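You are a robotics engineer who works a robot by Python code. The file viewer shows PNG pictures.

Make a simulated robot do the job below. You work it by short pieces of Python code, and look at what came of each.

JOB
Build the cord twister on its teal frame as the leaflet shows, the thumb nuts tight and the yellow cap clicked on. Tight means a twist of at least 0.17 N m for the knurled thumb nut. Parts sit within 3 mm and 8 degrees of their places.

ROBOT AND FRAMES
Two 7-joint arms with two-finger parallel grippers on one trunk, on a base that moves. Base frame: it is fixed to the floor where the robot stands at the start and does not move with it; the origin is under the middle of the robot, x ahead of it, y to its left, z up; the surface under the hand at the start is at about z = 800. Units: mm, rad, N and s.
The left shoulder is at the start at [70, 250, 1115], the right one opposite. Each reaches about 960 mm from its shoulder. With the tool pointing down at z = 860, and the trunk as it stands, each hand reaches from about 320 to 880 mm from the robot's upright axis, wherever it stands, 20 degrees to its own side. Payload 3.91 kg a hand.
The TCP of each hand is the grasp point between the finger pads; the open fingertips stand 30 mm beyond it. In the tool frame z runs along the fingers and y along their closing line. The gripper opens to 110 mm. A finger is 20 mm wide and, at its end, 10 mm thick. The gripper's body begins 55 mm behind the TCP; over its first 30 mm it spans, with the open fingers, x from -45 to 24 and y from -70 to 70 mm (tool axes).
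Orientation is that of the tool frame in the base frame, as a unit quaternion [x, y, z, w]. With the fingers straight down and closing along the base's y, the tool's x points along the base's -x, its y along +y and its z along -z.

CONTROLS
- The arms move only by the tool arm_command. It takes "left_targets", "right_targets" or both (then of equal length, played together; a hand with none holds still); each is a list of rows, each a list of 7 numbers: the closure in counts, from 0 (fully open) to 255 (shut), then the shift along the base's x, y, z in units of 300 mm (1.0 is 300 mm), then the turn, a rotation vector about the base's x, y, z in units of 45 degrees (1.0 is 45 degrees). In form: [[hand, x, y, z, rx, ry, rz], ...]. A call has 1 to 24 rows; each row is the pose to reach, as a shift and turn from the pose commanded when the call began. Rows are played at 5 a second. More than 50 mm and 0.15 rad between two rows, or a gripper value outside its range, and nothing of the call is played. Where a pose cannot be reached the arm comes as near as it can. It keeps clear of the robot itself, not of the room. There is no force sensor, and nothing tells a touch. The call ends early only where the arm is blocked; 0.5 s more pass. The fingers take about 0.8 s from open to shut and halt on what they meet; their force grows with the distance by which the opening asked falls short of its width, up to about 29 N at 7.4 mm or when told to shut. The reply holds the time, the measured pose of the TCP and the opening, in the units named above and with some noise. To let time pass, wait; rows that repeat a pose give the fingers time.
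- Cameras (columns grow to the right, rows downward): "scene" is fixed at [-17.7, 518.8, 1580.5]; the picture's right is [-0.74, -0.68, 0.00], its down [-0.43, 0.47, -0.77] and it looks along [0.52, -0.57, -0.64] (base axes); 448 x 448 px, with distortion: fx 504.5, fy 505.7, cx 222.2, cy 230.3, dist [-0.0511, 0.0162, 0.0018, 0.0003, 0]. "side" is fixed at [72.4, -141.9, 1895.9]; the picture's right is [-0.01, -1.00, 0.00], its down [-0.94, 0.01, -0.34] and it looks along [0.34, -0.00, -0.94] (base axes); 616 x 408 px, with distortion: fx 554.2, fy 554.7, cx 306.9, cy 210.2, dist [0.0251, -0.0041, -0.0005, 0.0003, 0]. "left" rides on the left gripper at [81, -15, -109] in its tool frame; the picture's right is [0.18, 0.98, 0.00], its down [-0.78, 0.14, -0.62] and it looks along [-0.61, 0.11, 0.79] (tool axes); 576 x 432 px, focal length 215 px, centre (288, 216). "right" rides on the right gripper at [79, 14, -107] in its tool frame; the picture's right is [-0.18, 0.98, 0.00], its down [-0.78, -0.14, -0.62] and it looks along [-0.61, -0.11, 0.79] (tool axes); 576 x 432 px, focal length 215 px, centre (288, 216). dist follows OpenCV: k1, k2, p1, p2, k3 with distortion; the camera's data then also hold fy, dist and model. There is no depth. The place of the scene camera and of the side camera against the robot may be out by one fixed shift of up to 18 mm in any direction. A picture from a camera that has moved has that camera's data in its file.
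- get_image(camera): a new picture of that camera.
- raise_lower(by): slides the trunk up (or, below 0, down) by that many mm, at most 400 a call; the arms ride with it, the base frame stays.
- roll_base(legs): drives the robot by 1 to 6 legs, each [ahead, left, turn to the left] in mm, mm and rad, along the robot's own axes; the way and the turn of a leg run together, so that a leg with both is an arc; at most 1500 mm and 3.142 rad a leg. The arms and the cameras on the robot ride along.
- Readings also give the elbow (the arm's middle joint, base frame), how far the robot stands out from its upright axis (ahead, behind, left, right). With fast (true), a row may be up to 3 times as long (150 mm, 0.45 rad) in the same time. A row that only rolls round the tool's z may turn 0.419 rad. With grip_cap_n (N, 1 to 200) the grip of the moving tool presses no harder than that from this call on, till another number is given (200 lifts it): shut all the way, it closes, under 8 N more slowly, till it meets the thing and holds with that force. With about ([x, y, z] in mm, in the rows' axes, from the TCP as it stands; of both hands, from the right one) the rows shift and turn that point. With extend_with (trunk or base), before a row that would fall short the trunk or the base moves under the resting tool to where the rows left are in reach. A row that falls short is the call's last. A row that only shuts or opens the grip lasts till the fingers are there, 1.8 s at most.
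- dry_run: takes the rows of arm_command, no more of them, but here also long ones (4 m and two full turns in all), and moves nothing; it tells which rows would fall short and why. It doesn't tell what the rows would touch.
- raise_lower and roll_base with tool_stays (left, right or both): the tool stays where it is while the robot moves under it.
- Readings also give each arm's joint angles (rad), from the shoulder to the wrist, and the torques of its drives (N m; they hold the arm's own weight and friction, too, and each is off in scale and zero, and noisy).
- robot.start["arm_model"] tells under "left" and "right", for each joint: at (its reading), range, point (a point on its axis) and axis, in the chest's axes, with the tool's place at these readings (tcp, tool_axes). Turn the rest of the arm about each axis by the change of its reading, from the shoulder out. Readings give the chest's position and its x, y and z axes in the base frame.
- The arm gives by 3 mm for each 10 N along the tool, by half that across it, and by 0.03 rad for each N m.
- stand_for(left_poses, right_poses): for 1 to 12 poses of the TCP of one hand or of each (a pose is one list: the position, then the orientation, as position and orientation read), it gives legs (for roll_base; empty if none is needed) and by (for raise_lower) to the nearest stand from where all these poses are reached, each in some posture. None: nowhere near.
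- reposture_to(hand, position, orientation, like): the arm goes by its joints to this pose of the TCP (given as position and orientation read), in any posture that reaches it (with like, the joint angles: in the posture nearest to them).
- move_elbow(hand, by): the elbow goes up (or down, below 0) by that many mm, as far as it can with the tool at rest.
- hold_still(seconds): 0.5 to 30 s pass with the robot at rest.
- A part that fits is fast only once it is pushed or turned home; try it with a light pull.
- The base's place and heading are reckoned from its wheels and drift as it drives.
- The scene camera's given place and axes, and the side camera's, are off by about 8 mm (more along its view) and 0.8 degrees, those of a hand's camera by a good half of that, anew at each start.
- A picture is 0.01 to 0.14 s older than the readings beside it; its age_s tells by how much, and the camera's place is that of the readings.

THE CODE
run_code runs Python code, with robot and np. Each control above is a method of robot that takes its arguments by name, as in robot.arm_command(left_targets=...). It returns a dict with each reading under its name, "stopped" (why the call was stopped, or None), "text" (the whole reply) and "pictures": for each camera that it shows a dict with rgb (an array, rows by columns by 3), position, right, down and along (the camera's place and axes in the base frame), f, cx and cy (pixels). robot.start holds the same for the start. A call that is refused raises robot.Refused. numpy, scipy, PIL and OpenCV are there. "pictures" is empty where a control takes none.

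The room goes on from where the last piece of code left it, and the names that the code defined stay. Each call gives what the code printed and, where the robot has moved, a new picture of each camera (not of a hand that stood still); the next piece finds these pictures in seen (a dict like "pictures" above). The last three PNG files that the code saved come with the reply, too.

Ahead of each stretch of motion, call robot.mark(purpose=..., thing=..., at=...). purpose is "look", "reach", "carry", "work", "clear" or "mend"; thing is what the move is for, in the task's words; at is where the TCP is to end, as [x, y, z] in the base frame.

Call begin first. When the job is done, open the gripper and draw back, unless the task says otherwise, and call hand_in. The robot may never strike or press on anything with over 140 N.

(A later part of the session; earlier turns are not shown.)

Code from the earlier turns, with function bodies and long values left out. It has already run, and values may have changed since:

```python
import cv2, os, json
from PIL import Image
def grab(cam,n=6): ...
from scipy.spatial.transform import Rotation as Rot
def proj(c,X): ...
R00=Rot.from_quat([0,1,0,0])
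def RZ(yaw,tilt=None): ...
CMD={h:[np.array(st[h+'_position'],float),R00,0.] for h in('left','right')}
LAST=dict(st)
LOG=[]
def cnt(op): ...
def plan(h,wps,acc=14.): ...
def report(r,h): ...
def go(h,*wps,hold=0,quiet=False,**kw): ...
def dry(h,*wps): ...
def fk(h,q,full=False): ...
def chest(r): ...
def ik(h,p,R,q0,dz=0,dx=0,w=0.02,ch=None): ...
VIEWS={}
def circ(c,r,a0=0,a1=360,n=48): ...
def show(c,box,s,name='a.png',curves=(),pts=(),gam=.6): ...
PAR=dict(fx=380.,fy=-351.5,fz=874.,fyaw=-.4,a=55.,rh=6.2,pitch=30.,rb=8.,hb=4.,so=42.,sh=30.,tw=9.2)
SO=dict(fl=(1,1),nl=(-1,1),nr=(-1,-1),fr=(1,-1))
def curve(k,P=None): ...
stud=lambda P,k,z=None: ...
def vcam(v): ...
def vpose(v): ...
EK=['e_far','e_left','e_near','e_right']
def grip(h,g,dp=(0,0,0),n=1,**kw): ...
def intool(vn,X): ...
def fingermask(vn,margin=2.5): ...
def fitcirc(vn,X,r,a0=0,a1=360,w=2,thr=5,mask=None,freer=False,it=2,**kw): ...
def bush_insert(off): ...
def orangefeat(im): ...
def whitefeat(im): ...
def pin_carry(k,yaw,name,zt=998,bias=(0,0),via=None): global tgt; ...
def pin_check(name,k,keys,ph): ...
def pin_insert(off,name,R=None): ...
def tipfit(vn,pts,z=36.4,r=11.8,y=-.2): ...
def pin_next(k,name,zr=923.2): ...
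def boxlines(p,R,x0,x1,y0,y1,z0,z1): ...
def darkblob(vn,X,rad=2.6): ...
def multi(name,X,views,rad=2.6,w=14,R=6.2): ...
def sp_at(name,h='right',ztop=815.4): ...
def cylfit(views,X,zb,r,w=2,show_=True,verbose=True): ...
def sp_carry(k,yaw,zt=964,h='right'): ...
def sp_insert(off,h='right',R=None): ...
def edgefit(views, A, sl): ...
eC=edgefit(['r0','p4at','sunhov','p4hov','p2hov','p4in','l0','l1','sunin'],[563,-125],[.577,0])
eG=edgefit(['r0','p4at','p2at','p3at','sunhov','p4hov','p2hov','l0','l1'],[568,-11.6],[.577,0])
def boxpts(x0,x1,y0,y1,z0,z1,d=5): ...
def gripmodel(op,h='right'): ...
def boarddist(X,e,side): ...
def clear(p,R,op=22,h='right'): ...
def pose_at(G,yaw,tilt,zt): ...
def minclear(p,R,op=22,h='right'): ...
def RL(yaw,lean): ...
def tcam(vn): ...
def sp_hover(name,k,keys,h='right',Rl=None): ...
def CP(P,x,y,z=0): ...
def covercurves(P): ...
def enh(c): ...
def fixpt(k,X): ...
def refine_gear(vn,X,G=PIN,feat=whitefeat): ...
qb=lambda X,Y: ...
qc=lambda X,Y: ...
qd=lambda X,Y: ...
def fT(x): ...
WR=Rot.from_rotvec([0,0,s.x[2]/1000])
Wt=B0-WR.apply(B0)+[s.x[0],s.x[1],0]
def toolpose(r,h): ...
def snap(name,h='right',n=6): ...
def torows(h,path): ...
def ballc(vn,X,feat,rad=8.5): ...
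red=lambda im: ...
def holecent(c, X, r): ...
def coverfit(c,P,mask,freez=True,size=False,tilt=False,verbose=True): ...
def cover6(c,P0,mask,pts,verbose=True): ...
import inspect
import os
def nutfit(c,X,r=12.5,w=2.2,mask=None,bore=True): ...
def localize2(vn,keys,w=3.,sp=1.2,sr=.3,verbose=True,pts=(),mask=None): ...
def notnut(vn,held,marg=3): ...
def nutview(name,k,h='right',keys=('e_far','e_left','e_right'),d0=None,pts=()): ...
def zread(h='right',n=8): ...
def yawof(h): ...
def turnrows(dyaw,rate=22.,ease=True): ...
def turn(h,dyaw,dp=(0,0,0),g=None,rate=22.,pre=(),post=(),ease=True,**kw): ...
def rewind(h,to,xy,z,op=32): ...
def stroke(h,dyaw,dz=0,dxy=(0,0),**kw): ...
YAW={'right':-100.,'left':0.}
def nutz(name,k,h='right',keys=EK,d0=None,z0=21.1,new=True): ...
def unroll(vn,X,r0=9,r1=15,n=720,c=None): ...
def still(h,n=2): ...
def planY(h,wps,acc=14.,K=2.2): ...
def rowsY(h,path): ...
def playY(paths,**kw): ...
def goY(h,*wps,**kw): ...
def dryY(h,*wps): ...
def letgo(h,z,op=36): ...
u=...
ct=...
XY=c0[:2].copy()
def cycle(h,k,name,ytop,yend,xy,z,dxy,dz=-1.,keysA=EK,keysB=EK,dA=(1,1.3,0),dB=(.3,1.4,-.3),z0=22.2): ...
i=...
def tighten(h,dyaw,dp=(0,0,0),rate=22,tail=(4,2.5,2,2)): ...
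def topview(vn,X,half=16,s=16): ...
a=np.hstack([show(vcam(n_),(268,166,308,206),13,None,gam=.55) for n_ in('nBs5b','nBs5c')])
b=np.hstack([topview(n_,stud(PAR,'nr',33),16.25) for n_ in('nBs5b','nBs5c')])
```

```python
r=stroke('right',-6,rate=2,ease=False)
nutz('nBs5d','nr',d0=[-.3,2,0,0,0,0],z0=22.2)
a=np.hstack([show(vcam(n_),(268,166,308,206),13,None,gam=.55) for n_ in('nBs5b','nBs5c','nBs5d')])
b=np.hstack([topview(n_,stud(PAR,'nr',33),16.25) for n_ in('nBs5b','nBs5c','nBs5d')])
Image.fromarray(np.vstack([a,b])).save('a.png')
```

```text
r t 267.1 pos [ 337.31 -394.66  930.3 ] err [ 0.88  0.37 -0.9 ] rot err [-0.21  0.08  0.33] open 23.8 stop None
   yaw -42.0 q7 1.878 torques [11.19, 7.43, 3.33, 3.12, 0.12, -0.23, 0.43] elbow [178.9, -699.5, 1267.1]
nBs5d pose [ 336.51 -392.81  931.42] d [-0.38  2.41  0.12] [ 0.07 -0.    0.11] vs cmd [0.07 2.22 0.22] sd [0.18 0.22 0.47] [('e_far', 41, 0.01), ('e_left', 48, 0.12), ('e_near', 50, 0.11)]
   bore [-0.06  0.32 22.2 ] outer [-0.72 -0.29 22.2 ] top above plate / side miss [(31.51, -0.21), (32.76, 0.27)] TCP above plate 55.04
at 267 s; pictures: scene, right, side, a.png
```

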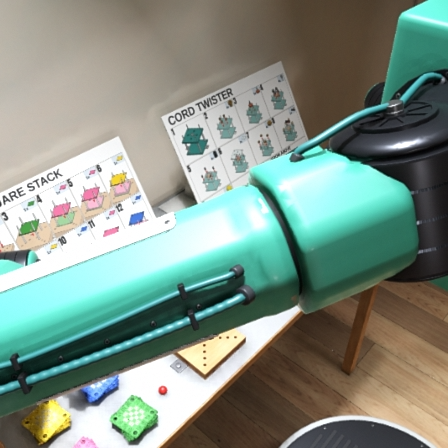

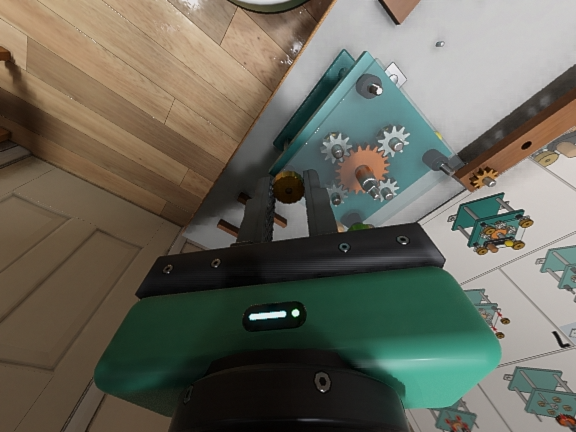

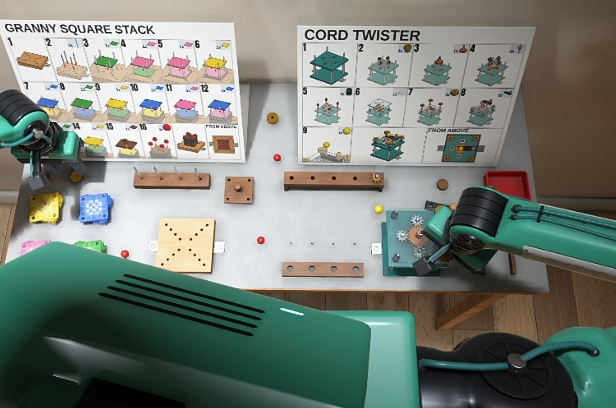

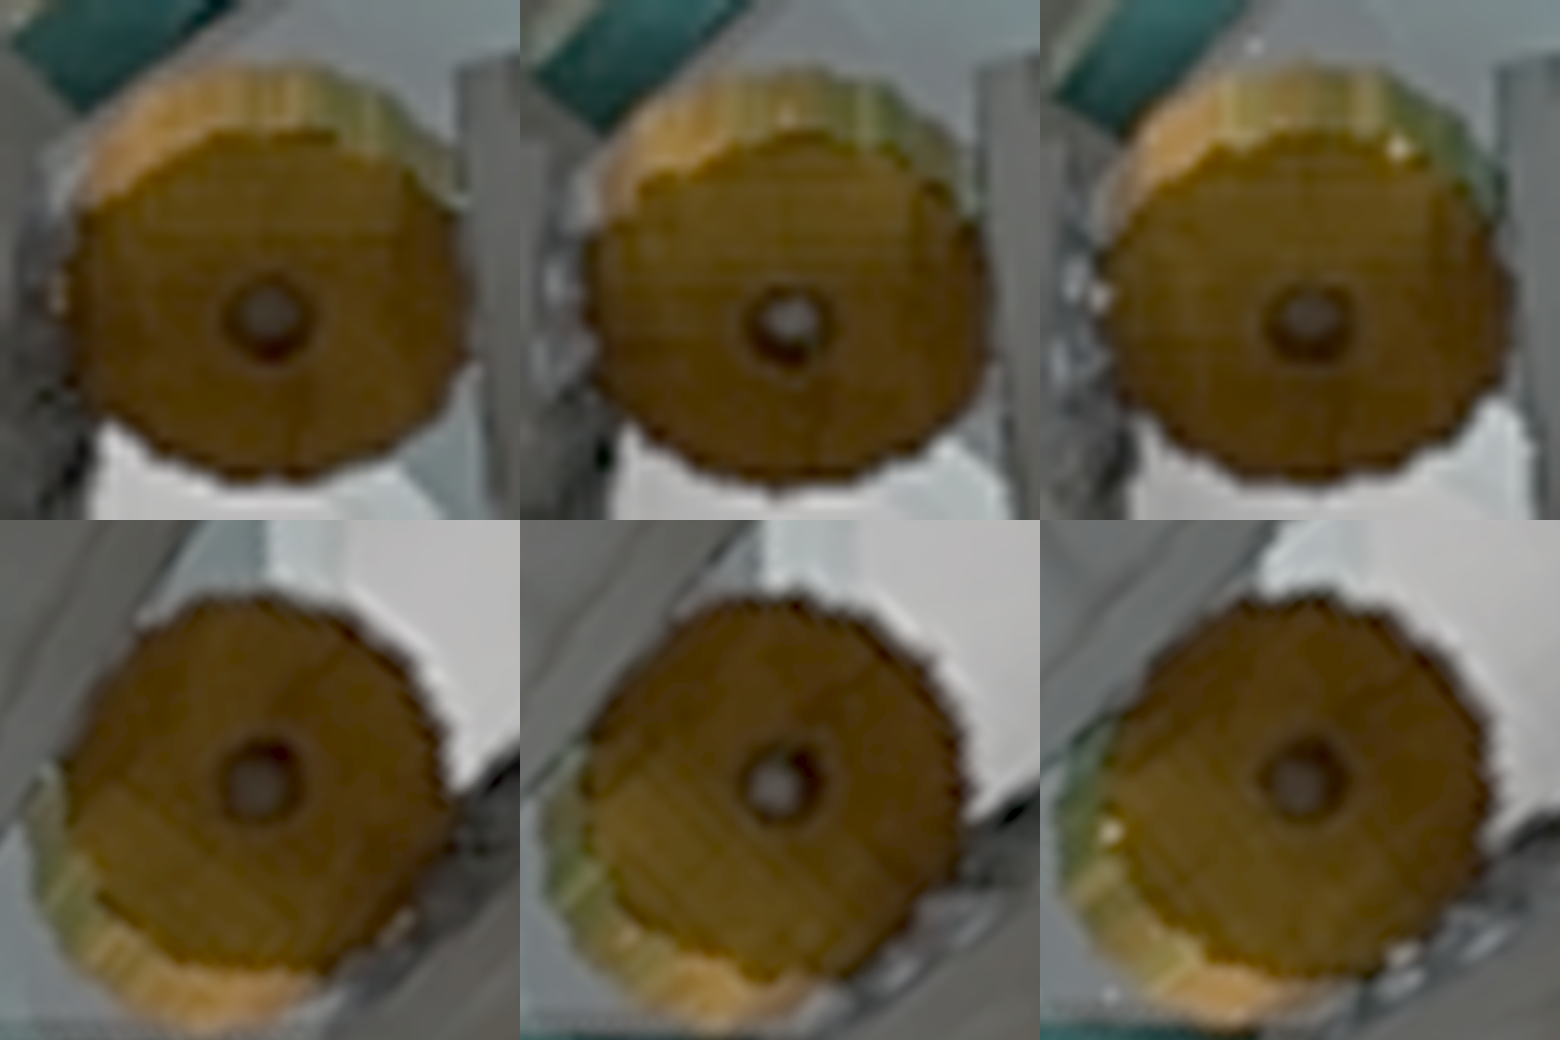

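```python
for vn in['spCpre','spCat']:
    p,R=vpose(vn); print(vn,p,np.degrees((R*R00.inv()).as_euler('zyx')),VIEWS[vn]['q'],minclear(p,R,22))
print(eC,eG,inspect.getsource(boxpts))
GC=np.array([670.6,-67.8,807.])
res=[]
for yaw in list(range(40,125,5))+list(range(-125,-40,5)):
    for ty in(4,6,8,10,12,15,18,21,25,30):
        best=None
        for tx in(-9,-6,-3,0,3,6,9):
            R=RZ(yaw,[tx,-ty,0]); p=GC-R.apply([0,0,26.5]); m=minclear(p,R,33)
            roll=np.degrees(np.arcsin(R.apply([0,1,0])[2]))
            res.append((m[0],yaw,ty,tx,round(roll,1),m[1]))
for lim in(3,5,7,9,11,13,16,20,30):
    print(lim,sorted([r_ for r_ in res if abs(r_[4])<=lim],reverse=True)[:3])
```

```text
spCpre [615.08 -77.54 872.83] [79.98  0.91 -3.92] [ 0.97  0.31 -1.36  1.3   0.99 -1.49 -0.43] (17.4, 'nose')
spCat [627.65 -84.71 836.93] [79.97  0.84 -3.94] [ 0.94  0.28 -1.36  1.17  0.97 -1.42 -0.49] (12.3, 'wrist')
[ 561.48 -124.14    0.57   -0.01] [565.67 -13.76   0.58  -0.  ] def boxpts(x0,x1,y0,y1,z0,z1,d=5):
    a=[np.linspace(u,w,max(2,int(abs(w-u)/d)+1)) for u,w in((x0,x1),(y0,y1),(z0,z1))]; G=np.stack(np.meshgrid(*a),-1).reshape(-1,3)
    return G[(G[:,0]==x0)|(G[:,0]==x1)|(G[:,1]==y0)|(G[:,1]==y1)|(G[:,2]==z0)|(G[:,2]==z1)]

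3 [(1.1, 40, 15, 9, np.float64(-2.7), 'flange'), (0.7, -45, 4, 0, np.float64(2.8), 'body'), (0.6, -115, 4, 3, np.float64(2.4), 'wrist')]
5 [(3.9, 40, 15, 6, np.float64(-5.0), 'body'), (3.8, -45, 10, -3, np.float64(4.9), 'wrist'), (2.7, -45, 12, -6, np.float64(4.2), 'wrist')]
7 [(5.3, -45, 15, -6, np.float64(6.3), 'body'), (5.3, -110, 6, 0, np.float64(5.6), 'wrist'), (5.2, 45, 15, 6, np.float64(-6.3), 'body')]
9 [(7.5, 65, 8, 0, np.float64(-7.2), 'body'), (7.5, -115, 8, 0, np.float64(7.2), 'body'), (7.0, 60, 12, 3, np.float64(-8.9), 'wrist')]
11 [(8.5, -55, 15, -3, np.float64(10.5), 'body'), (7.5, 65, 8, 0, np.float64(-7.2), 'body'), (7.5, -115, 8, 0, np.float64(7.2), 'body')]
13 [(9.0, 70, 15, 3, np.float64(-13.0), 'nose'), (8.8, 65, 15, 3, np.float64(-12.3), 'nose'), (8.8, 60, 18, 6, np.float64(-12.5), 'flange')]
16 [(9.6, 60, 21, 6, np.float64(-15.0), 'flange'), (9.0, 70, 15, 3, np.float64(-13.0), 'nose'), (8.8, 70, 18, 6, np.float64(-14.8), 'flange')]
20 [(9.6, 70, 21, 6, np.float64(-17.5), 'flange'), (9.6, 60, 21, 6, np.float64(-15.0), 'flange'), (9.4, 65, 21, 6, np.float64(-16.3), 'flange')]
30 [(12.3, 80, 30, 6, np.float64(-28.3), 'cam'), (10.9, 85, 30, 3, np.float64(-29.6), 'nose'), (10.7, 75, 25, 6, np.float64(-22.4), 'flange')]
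at 267 s; pictures: none, as the robot has not moved
```

```python
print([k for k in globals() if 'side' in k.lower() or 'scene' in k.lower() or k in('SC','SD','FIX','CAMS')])
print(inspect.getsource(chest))
def armpts(h,r):
    q=np.array(r[h+'_joint angles']); t,Rm,pts,axs=fk(h,q,True)
    cp_=np.array(r['chest position']); cR_=np.array(r['chest axes']).T
    P=WR.apply(cp_+pts@cR_.T)+Wt; A=WR.apply(axs@cR_.T); T=WR.apply(cp_+cR_@t)+Wt
    return P+(toolpose(r,h)[0]-T),A
import json
fs=sorted(f for f in os.listdir('pics') if f.endswith('side.json')); print(len(fs),fs[-3:]); print(json.load(open('pics/'+fs[-1])))
def cylpts(c,a,r,t0,t1,n=40,m=2):
    a=a/np.linalg.norm(a); u=np.cross(a,[0,0,1.]); u/=np.linalg.norm(u); w=np.cross(a,u); th=np.linspace(0,2*np.pi,n,endpoint=False)
    return np.vstack([c+a*t+r*(np.cos(th)[:,None]*u+np.sin(th)[:,None]*w) for t in np.linspace(t0,t1,m)])
cd=grab('side',4); P,A=armpts('right',LAST); print(P[5],A[5])
p,R=toolpose(LAST,'right'); G=gripmodel(24)
show(cd,(390,160,540,300),7,'a.png',[cylpts(P[5],A[5],43,-55,55,m=3),p+R.apply(G['cam'][::3]),stud(PAR,'nl')[None],stud(PAR,'fl')[None]],gam=.6)
```

```text
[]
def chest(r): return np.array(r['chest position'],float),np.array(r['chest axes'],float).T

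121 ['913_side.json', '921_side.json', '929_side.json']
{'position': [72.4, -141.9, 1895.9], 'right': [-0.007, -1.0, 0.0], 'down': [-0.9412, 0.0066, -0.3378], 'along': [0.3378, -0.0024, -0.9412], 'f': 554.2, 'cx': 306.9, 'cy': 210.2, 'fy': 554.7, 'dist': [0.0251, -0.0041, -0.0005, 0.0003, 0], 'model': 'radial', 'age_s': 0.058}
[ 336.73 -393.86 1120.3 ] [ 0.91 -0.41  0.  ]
at 267 s; pictures: a.png
```

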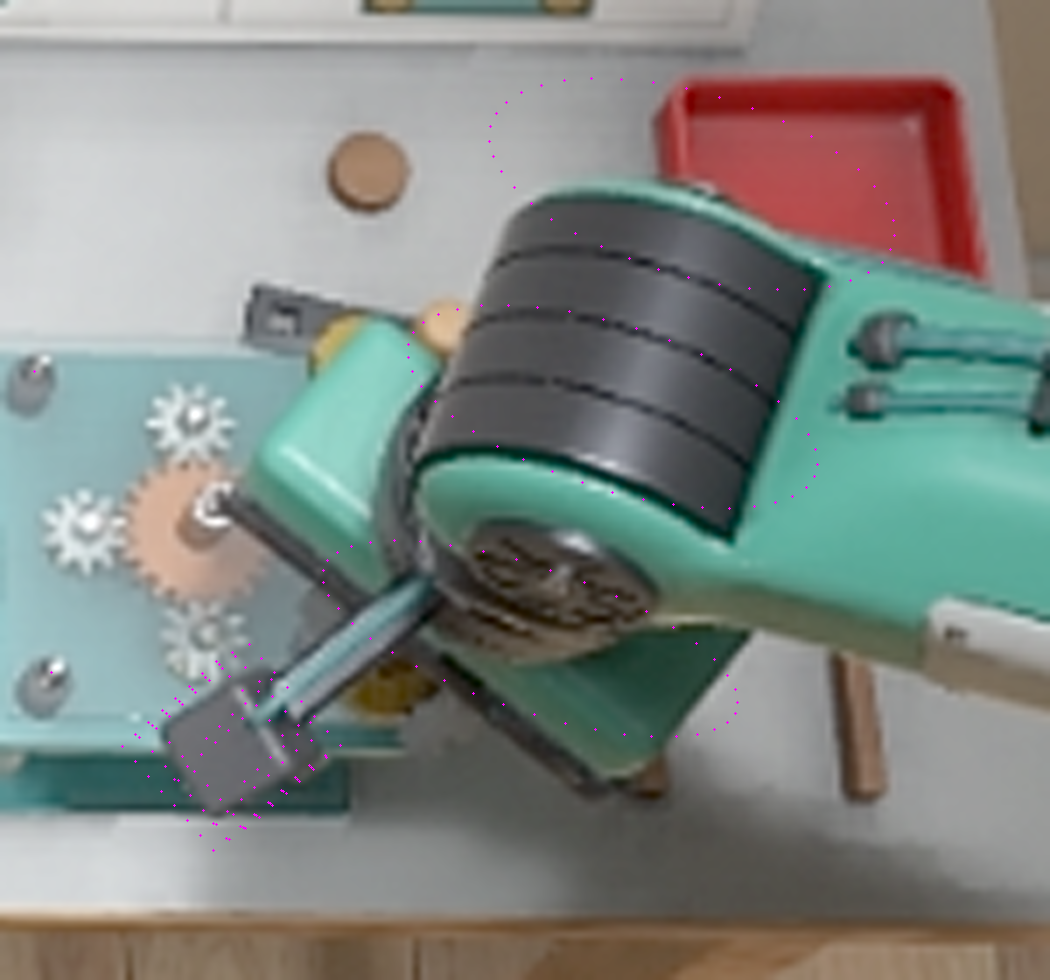

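```python
def tobase(p,R): return WR.inv().apply(np.array(p)-Wt),WR.inv()*R
def armmodel(h,p,R,q0):
    ch=(np.array(LAST['chest position'],float),np.array(LAST['chest axes'],float).T); pb,Rb=tobase(p,R)
    q,e,el=ik(h,pb,Rb,q0,ch=ch); t,Rm,pts,axs=fk(h,q,True); P=WR.apply(ch[0]+pts@ch[1].T)+Wt; A=WR.apply(axs@ch[1].T)
    hous=cylpts(P[5],A[5],37,-42,42,n=36,m=9)
    f=P[4]-P[5]; f/=np.linalg.norm(f); n=np.cross(f,A[5])
    B=boxpts(0,200,-42,42,-37,37,d=6); fore=P[5]+B[:,:1]*f+B[:,1:2]*A[5]+B[:,2:]*n
    return q,e,{'hous':hous,'fore':fore}
def clear2(p,R,op,q0=VIEWS['spCat']['q']):
    c=clear(p,R,op); c.pop('wrist'); q,e,M=armmodel('right',p,R,q0)
    for k,X in M.items(): c[k]=(round(boarddist(X,eC,1).min(),1),round(boarddist(X,eG,-1).min(),1))
    return {k:(float(a),float(b)) for k,(a,b) in c.items()},e
res=[]
for yaw in range(50,125,5):
    for ty in(5,6,7,8,10,12):
        for tx in(-2,0,2):
            R=RZ(yaw,[tx,-ty,0]); p=GC-R.apply([0,0,26.5]); c,e=clear2(p,R,33); k=min(c,key=lambda k:min(c[k]))
            res.append((min(c[k]),yaw,ty,tx,round(float(np.degrees(np.arcsin(R.apply([0,1,0])[2]))),1),k,round(e,2)))
for lim in(4,5,6,7,8,9,11): print(lim,sorted([r_ for r_ in res if abs(r_[4])<=lim],reverse=True)[:3])
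R=RZ(65,[0,-8,0]); print(clear2(GC-R.apply([0,0,26.5]),R,33))
p,R=vpose('spCat'); print(clear2(p,R,22))
```

```text
4 [(6.1, 120, 5, -2, -3.3, 'cam', np.float64(0.0)), (4.1, 55, 6, 2, -3.8, 'body', np.float64(0.0)), (3.1, 55, 5, 2, -2.9, 'fore', np.float64(0.0))]
5 [(7.2, 120, 5, 0, -4.3, 'body', np.float64(0.0)), (6.6, 65, 5, 0, -4.5, 'cam', np.float64(0.0)), (6.1, 120, 5, -2, -3.3, 'cam', np.float64(0.0))]
6 [(7.5, 65, 6, 0, -5.4, 'body', np.float64(0.0)), (7.2, 120, 5, 0, -4.3, 'body', np.float64(0.0)), (7.0, 65, 7, 2, -5.5, 'fore', np.float64(0.0))]
7 [(8.5, 65, 8, 2, -6.4, 'fore', np.float64(0.0)), (7.5, 65, 7, 0, -6.3, 'body', np.float64(0.0)), (7.5, 65, 6, 0, -5.4, 'body', np.float64(0.0))]
8 [(8.5, 65, 8, 2, -6.4, 'fore', np.float64(0.0)), (7.5, 65, 8, 0, -7.2, 'body', np.float64(0.0)), (7.5, 65, 7, 0, -6.3, 'body', np.float64(0.0))]
9 [(8.5, 65, 8, 2, -6.4, 'fore', np.float64(0.0)), (7.5, 65, 10, 2, -8.2, 'nose', np.float64(0.0)), (7.5, 65, 8, 0, -7.2, 'body', np.float64(0.0))]
11 [(8.5, 65, 8, 2, -6.4, 'fore', np.float64(0.0)), (7.5, 65, 10, 2, -8.2, 'nose', np.float64(0.0)), (7.5, 65, 8, 0, -7.2, 'body', np.float64(0.0))]
({'body': (33.4, 7.5), 'nose': (79.0, 7.7), 'fing': (59.6, 33.6), 'flange': (22.3, 18.7), 'cam': (11.2, 104.3), 'bracket': (19.4, 79.0), 'hous': (15.2, 32.4), 'fore': (13.1, 64.0)}, np.float64(9.74711882126003e-05))
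({'body': (20.0, 39.6), 'nose': (67.9, 18.6), 'fing': (35.2, 53.4), 'flange': (13.2, 29.8), 'cam': (21.7, 129.0), 'bracket': (27.9, 95.9), 'hous': (20.3, 42.9), 'fore': (19.6, 75.3)}, np.float64(6.637202996506272e-05))
at 267 s; pictures: none, as the robot has not moved
```

```python
RC=RZ(65,[1,-7,0]); GC=np.array([670.6,-67.8,811.5]); PG=GC-RC.apply([0,0,21.5]); PP=PG-RC.apply([0,0,30]); ERR=np.array([0.3,.8,1.2])
print(PG,PP,clear2(PG,RC,34))
c0=CMD['right'][0]
wC=[dict(p=[c0[0],c0[1],976],R=RZ(-36),v=30,r=16),dict(p=[470,-160,976],R=RZ(35,[0,-3,0]),g=cnt(34),r=50),dict(p=[570,-72,940],R=RC,r=30),dict(p=PP-ERR,v=25)]
path=plan('right',wC)
for p,R,g_ in path:
    if p[0]>480:
        c,e=clear2(p,R,34); k=min(c,key=lambda k:min(c[k])); print(p,k,c[k])
d=dry('right',*wC,dict(p=PG))
```

```text
[667.98 -68.17 832.84] [664.32 -68.7  862.61] ({'body': (33.0, 8.9), 'nose': (78.5, 10.3), 'fing': (59.2, 35.0), 'flange': (19.7, 21.0), 'cam': (8.4, 105.6), 'bracket': (15.7, 80.6), 'hous': (10.4, 32.1), 'fore': (8.5, 63.7)}, np.float64(9.523999449055165e-05))
[ 498.05 -135.37  965.88] fing (96.9, 162.0)
[ 524.48 -112.05  956.39] fing (67.9, 127.4)
[550.96 -88.75 946.85] fing (48.7, 89.7)
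[578.59 -73.46 931.88] fing (34.1, 60.2)
[599.43 -71.22 915.4 ] body (22.3, 57.5)
[618.6  -70.71 899.38] body (7.0, 44.7)
[637.77 -70.2  883.35] body (7.0, 32.0)
[655.59 -69.72 868.46] nose (66.6, 5.7)
[664.02 -69.5  861.41] nose (69.7, 5.8)
21 rows; every row is in reach
at 267 s; pictures: scene, side
```

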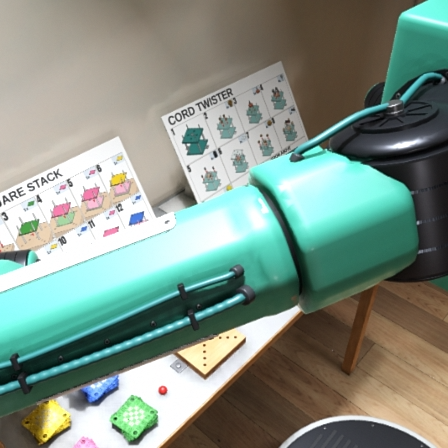

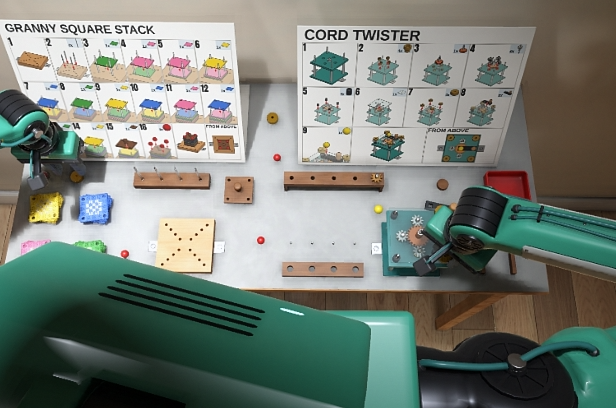

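```python
RP=RZ(70,[1,-7,0]); PP=np.array([660.,-72.5,862])
wC=[dict(p=[c0[0],c0[1],976],R=RZ(-36),v=30,r=16),dict(p=[470,-160,976],R=RZ(42,[0,-3,0]),g=cnt(34),r=50),dict(p=[572,-72,935],R=RZ(78,[1,-7,0]),r=30),dict(p=PP-[0,0,1.2],R=RP,v=22)]
path=plan('right',wC+[dict(p=PG,R=RC,v=6,r=0)])
for p,R,g_ in path:
    if p[0]>540:
        c,e=clear2(p+[0,.7,0],R,34); k=min(c,key=lambda k:min(c[k])); print(p,k,c[k])
d=dry('right',*wC,dict(p=PG,R=RC))
```

```text
[550.73 -90.35 943.55] fing (45.9, 85.5)
[575.38 -74.95 930.66] fing (37.2, 58.0)
[595.12 -72.13 915.51] body (24.2, 51.0)
[611.29 -72.22 901.87] body (13.9, 45.7)
[627.46 -72.32 888.24] body (12.0, 39.1)
[643.63 -72.41 874.6 ] nose (66.9, 11.9)
[655.92 -71.94 861.62] nose (68.3, 7.7)
[661.92 -70.88 851.28] nose (71.6, 6.8)
[664.81 -69.87 843.81] nose (74.5, 5.8)
[666.45 -69.   838.19] nose (76.8, 6.6)
[667.98 -68.17 832.84] body (33.6, 8.2)
23 rows; every row is in reach
at 267 s; pictures: scene, side
```

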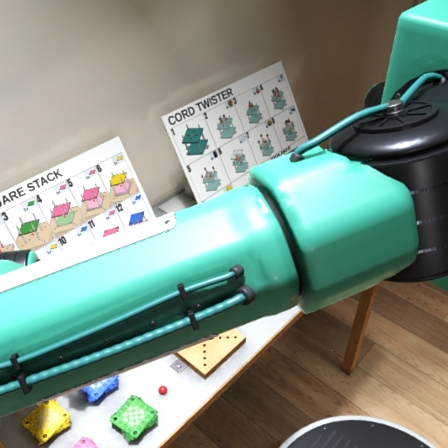

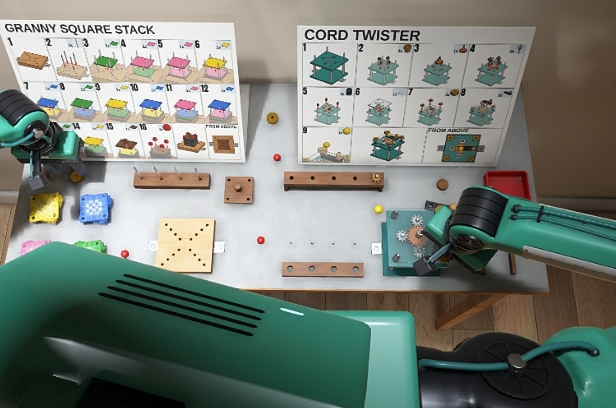

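```python
robot.mark(purpose='clear',thing='thumb nut',at=[337,-393,970])
letgo('right',931.2,34)
c0=CMD['right'][0]; PP=np.array([662.,-72.5,861])
wC=[dict(p=[c0[0],c0[1],976],R=RZ(-36),v=30,r=16),dict(p=[470,-160,976],R=RZ(42,[0,-3,0]),g=cnt(34),r=50),dict(p=[572,-72,935],R=RZ(78,[1,-7,0]),r=30),dict(p=PP,R=RP,v=20)]
robot.mark(purpose='reach',thing='thumb nut',at=PG.tolist())
r=go('right',*wC); print(r['right_joint angles'],r['right_elbow'])
v=snap('nCpre'); c=vcam('nCpre')
X1,X2,r2,U1,U2=nutfit(c,GC,r=12.1,mask=fingermask('nCpre',1)); print(X1,X2,r2,vpose('nCpre')[0]); print('tool',intool('nCpre',X1),intool('nCpre',X2))
eline=lambda e:np.array([[e[0]+e[2]*t,e[1]+e[3]*t,803+t] for t in np.linspace(0,200,80)])
u=proj(c,X1)[0]; show(c,(u[0]-50,u[1]-45,u[0]+50,u[1]+35),10,'a.png',[circ(X1,12.1),circ(X2,r2,n=16)],[U1,U2])
show(c,(0,0,576,432),2,'b.png',[x[(x-c['position'])@c['along']>10] for x in(eline(eC),eline(eG))])
```

```text
r t 267.8 pos [ 337.01 -395.36  930.  ] err [ 0.58 -0.33 -1.2 ] rot err [-0.07  0.15 -0.29] open 33.7 stop None
   yaw -42.0 q [0.953, 1.281, -1.663, 2.302, 0.948, -1.206, 1.887] T7 0.34 elbow [178.0, -700.9, 1266.1]
r t 273.6 pos [662.31 -72.36 861.9 ] err [0.31 0.14 0.9 ] rot err [-0.1  -0.07 -0.06] open 33.7 stop None
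[1.178, 0.145, -1.731, 1.084, 1.203, -1.127, -0.157] [436.5, -358.2, 1188.6]
[670.6 -67.8 811.5] [670.6 -67.8 811.5] 2.8 [662.46 -73.3  861.91]
tool [-5.04 -0.12 51.11] [-5.04 -0.12 51.11]
Traceback (most recent call last):
  File "code126", line 10, in <module>
    u=proj(c,X1)[0]; show(c,(u[0]-50,u[1]-45,u[0]+50,u[1]+35),10,'a.png',[circ(X1,12.1),circ(X2,r2,n=16)],[U1,U2])
                     ~~~~^^^^^^^^^^^^^^^^^^^^^^^^^^^^^^^^^^^^^^^^^^^^^^^^^^^^^^^^^^^^^^^^^^^^^^^^^^^^^^^^^^^^^^^^^
  File "code14", line 52, in show
    im=np.ascontiguousarray(crop((255*(c['rgb']/255.)**gam).astype(np.uint8),x0,y0,x1,y1,s,interp=cv2.INTER_CUBIC))
                            ~~~~^^^^^^^^^^^^^^^^^^^^^^^^^^^^^^^^^^^^^^^^^^^^^^^^^^^^^^^^^^^^^^^^^^^^^^^^^^^^^^^^^^
  File "code2", line 14, in crop
    c=cv2.resize(c,None,fx=s,fy=s,interpolation=interp)
cv2.error: OpenCV(4.12.0) /io/opencv/modules/imgproc/src/resize.cpp:4208: error: (-215:Assertion failed) !ssize.empty() in function 'resize'
at 274 s; pictures: scene, right, side
```

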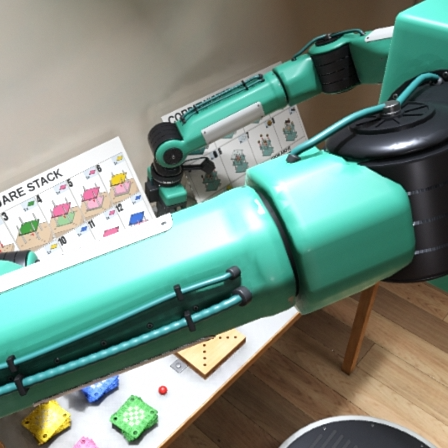

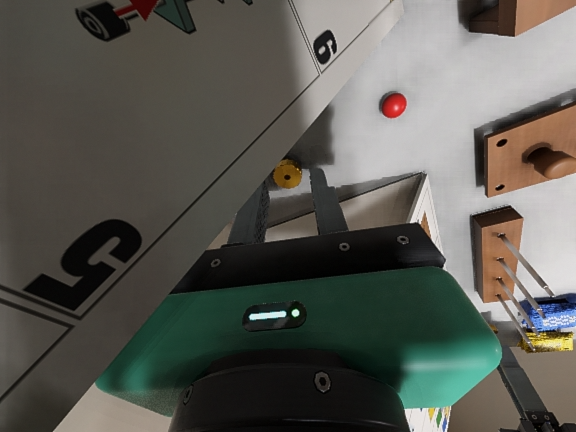

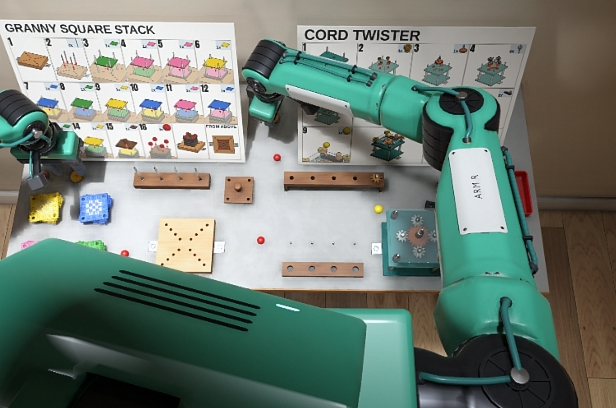

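```python
print(ct['cx'],ct['cy']); PPRE=PP.copy(); PP=np.array([ct['cx'],ct['cy']])
c=vcam('nCpre')
X1,X2,r2,U1,U2=nutfit(c,GC,r=12.1,mask=fingermask('nCpre',1)); print(X1,X2,r2,vpose('nCpre')[0]); print('tool',intool('nCpre',X1),intool('nCpre',X2))
u=proj(c,X1)[0]; show(c,(u[0]-50,u[1]-45,u[0]+50,u[1]+35),10,'a.png',[circ(X1,12.1),circ(X2,r2,n=16)],[U1,U2])
show(c,(0,0,576,432),2,'b.png',[x[(x-c['position'])@c['along']>10] for x in(eline(eC),eline(eG))])
print(clear2(*vpose('nCpre'),34,VIEWS['nCpre']['q']),clear2(PG,RC,34,VIEWS['nCpre']['q']))
```

```text
288.0 216.0
[672.5 -68.9 811.5] [672.54 -68.88 811.5 ] 2.609039501585052 [662.46 -73.3  861.91]
tool [-4.66 -2.27 51.32] [-4.69 -2.31 51.33]
({'body': (21.3, 22.7), 'nose': (68.0, 9.7), 'fing': (47.5, 38.8), 'flange': (15.2, 26.2), 'cam': (22.1, 119.8), 'bracket': (28.8, 91.8), 'hous': (19.2, 48.5), 'fore': (19.0, 82.6)}, np.float64(1.1043912282647738e-05)) ({'body': (33.0, 8.9), 'nose': (78.5, 10.3), 'fing': (59.2, 35.0), 'flange': (19.7, 21.0), 'cam': (8.4, 105.6), 'bracket': (15.7, 80.6), 'hous': (9.8, 33.2), 'fore': (8.2, 66.8)}, np.float64(4.699924891915917e-05))
at 274 s; pictures: a.png, b.png
```

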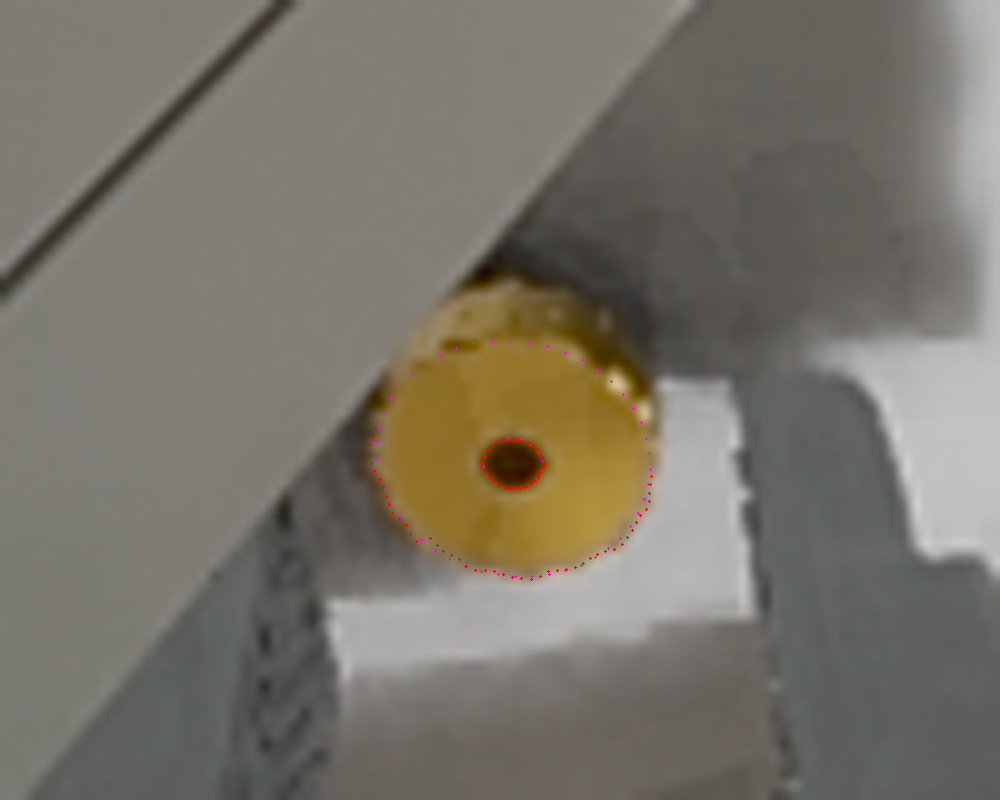

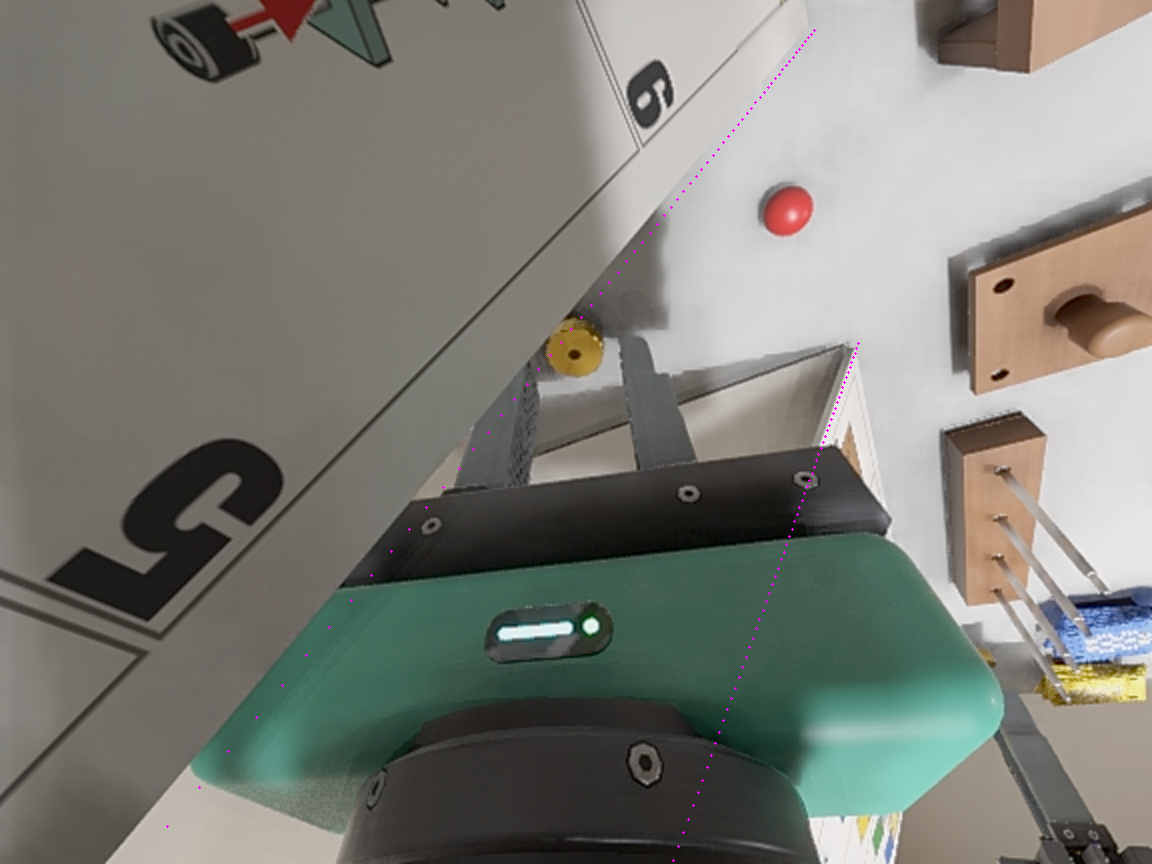

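```python
tgt=np.array([669.2,-68.5,833.6])
r=go('right',dict(p=[666.3,-71,846],R=RZ(67.5,[1,-7,0]),v=10,r=6),dict(p=tgt,R=RC,v=8))
v=snap('nCat'); c=vcam('nCat'); print(vpose('nCat')[0])
show(c,(228,130,348,240),8,'a.png',[circ([672.5,-68.9,811.5],12.1)])
if abs(r['right_position'][2]-tgt[2])<2.6:
    r=grip('right',255); v=snap('nCheld0'); show(vcam('nCheld0'),(228,130,348,240),8,'b.png',[circ([672.5,-68.9,811.5],12.1)])
```

```text
r t 274.9 pos [670.51 -68.26 835.3 ] err [1.31 0.24 1.7 ] rot err [-0.3   0.37 -0.2 ] open 33.7 stop None
[669.89 -68.72 835.02]
r t 275.4 pos [670.61 -68.66 835.  ] err [ 1.41 -0.16  1.4 ] rot err [-0.12  0.08 -0.13] open 23.6 stop None
at 275 s; pictures: scene, right, side, a.png, b.png
```

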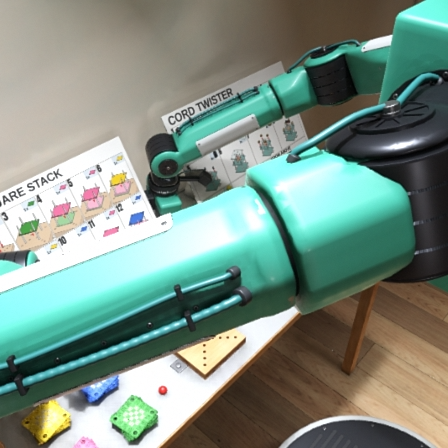

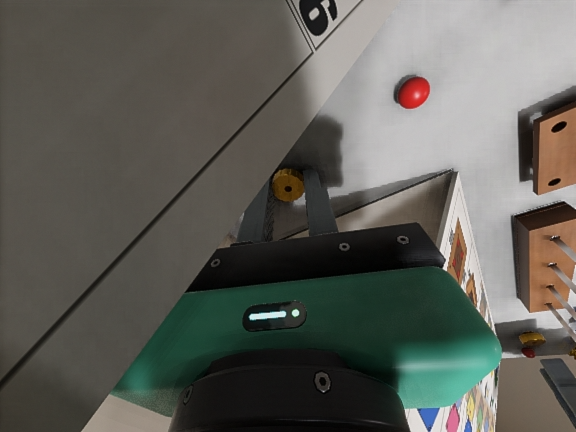

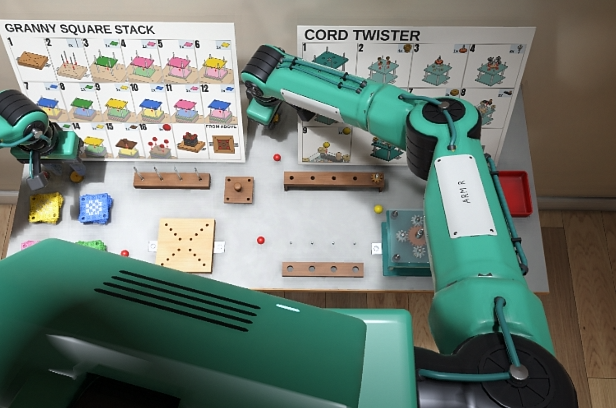

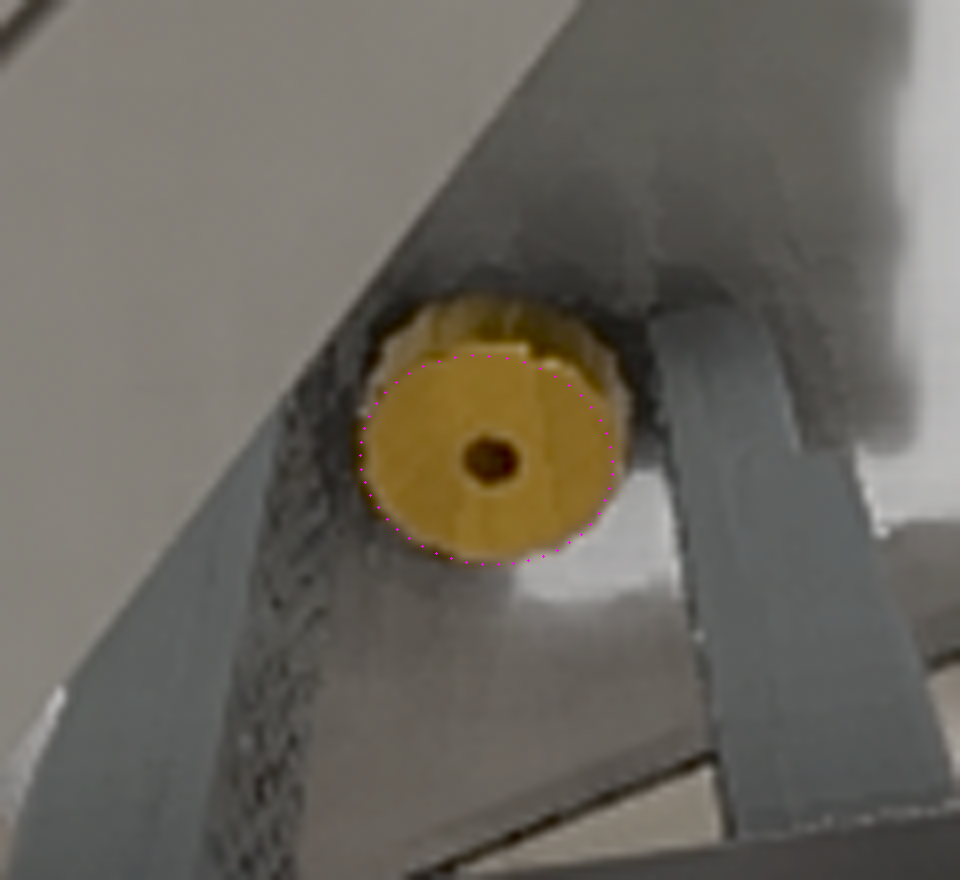

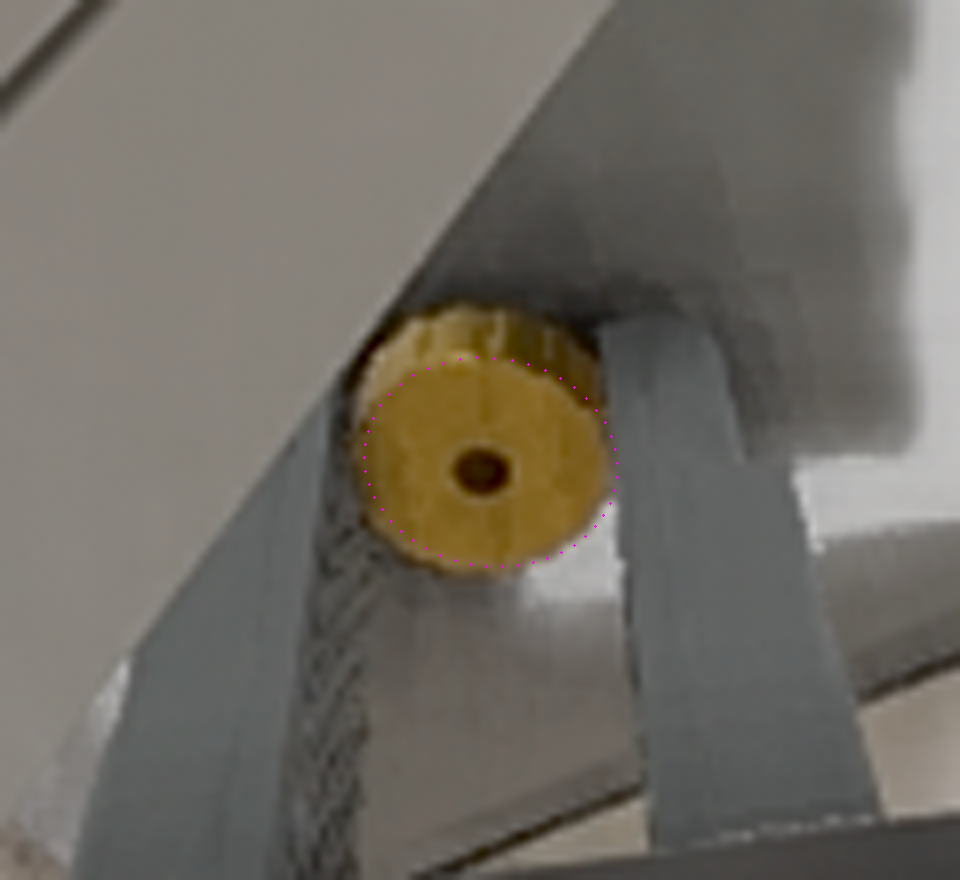

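```python
p,R=vpose('nCat'); n=R.inv().apply([0,0,-1]); lean=float(np.degrees(np.arcsin(-n[0]))); print(n,lean)
RlC=Rot.from_euler('y',lean,degrees=True)
v=VIEWS['nCheld0']; v['Rl']=RlC; ct=tcam('nCheld0')
zC=23.4
X2,r2,U2=fitcirc(ct,[-1,-.2,zC],2.7,w=2,freer=True); X1,r1,U1=fitcirc(ct,X2,12.1,100,260,w=1.5,mask=fingermask('nCheld0',.5)); print('level-frame held',X2,r2,X1)
heldC=(X1+X2)/2
S=stud(PAR,'fl'); H=S[:2]-[1.2,1.5]-RZ(205).apply(heldC)[:2]; zh=S[2]+5.5+13+zC
w=[dict(p=[666.3,-71,846],R=RZ(67.5,[1,-7,0]),v=10,r=6),dict(p=[661,-72.5,862],R=RP,v=16,r=10),dict(p=[572,-72,935],R=RZ(78,[1,-7,0]),v=28,r=30),dict(p=[490,-170,972],R=RL(135,lean),r=50),dict(p=[H[0],H[1],970],R=RL(198,lean),r=18),dict(p=[H[0],H[1],zh],R=RL(205,lean),v=14)]
path=plan('right',w)
for p_,R_,g_ in path:
    if p_[0]>500:
        cc,e=clear2(p_+[0,.3,1],R_,24,VIEWS['nCpre']['q']); k=min(cc,key=lambda k:min(cc[k])); print(p_,k,cc[k])
d=dry('right',*w)
```

```text
[0.06 0.1  0.99] -3.540384992677843
level-frame held [-1.49 -0.54 23.4 ] 2.6747615725537086 [-1.48 -0.29 23.4 ]
[667.07 -70.29 842.62] nose (74.7, 6.8)
[662.87 -71.94 856.09] nose (69.9, 8.2)
[646.97 -72.42 873.51] nose (66.3, 10.9)
[625.46 -72.3  891.15] body (11.9, 40.7)
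[603.94 -72.18 908.8 ] body (16.6, 48.9)
[581.3  -73.16 927.03] body (39.2, 58.5)
[562.32 -83.57 939.37] fing (44.0, 69.6)
[550.96 -97.14 944.49] fing (47.8, 85.6)
[ 539.61 -110.71  949.62] fing (56.2, 102.5)
[ 528.25 -124.28  954.74] fing (67.6, 120.1)
[ 516.9  -137.85  959.86] fing (80.3, 138.5)
[ 505.55 -151.42  964.99] fing (93.5, 157.4)
24 rows; every row is in reach
at 275 s; pictures: scene, side
```

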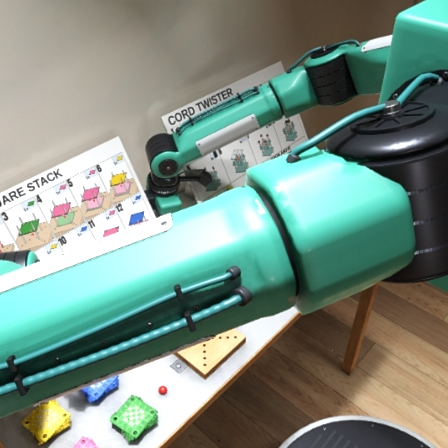

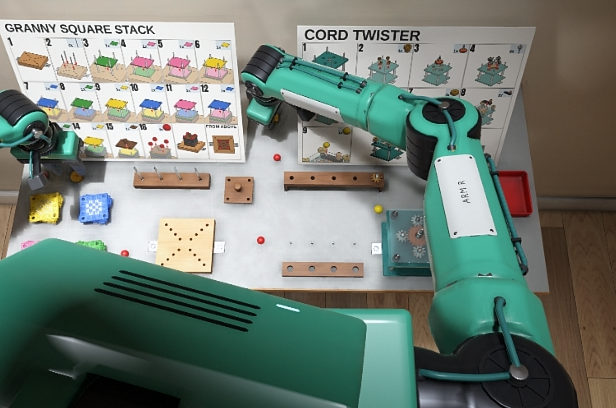

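```python
robot.mark(purpose='carry',thing='thumb nut',at=[S[0],S[1],936])
r=go('right',*w); YAW['right']=205.; print(r['right_joint angles'],r['right_elbow'])
v=snap('nChov'); v['d']=np.array([.8,1.3,0,0,0,0]); v['Rl']=RlC
p,R=localize2('nChov',['e_far','e_left','e_right'],w=1.8,mask=notnut('nChov',heldC)); Rn=R*RlC.inv()
ct=tcam('nChov'); X2,r2,U2=fitcirc(ct,heldC,2.7,w=1.5,freer=True); X1,r1,U1=fitcirc(ct,heldC,12.1,100,260,w=1.5,mask=fingermask('nChov',.5))
B=p+Rn.apply((X1+X2)/2+[0,0,13]); print('bore',X2,r2,'outer',X1,'bottom',B,'off',S-B)
cv_=[curve(x) for x in EK]+[circ(stud(PAR,kk,z),2.5,n=12) for z in(30,) for kk in SO]+[circ(stud(PAR,kk,z),6,n=24) for z in(0,) for kk in SO]+[circ(p+Rn.apply(X2),12.1),circ(stud(PAR,'fr',33),12.1),circ(stud(PAR,'nr',33),12.1)]
show(vcam('nChov'),(220,100,440,260),6,'a.png',cv_,gam=.7)
im=[]
for vn,X in(('nChov',X1),('nBhov',np.array([.25,-.25,22.2])),('nAhov',np.array([-.9,-.25,22.3]))):
    im.append(show(tcam(vn),(266,158,311,208),13,None,[circ(X,12.1),circ(X+[0,0,9],12.1,-90,90,24)],gam=.55))
Image.fromarray(np.hstack(im)).save('b.png')
```

```text
r t 280.7 pos [ 421.98 -310.94  949.9 ] err [0.03 0.31 1.61] rot err [-0.29  0.03 -0.35] open 23.5 stop None
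[1.464, 0.895, -2.068, 2.117, 1.23, -1.164, -2.264] [330.6, -621.3, 1306.3]
nChov pose [ 423.59 -310.05  950.15] d [1.4  1.   0.41] [-0.   -0.05 -0.02] vs cmd [1.63 1.19 1.86] sd [0.3  0.23 0.47] [('e_far', 50, 0.12), ('e_left', 13, 0.15), ('e_right', 29, 0.09)]
bore [-0.76 -0.36 23.4 ] 2.701102300061109 outer [-0.75 -0.14 23.4 ] bottom [ 422.74 -310.28  913.75] off [-1.11  0.29 -7.37]
at 281 s; pictures: scene, right, side, a.png, b.png
```

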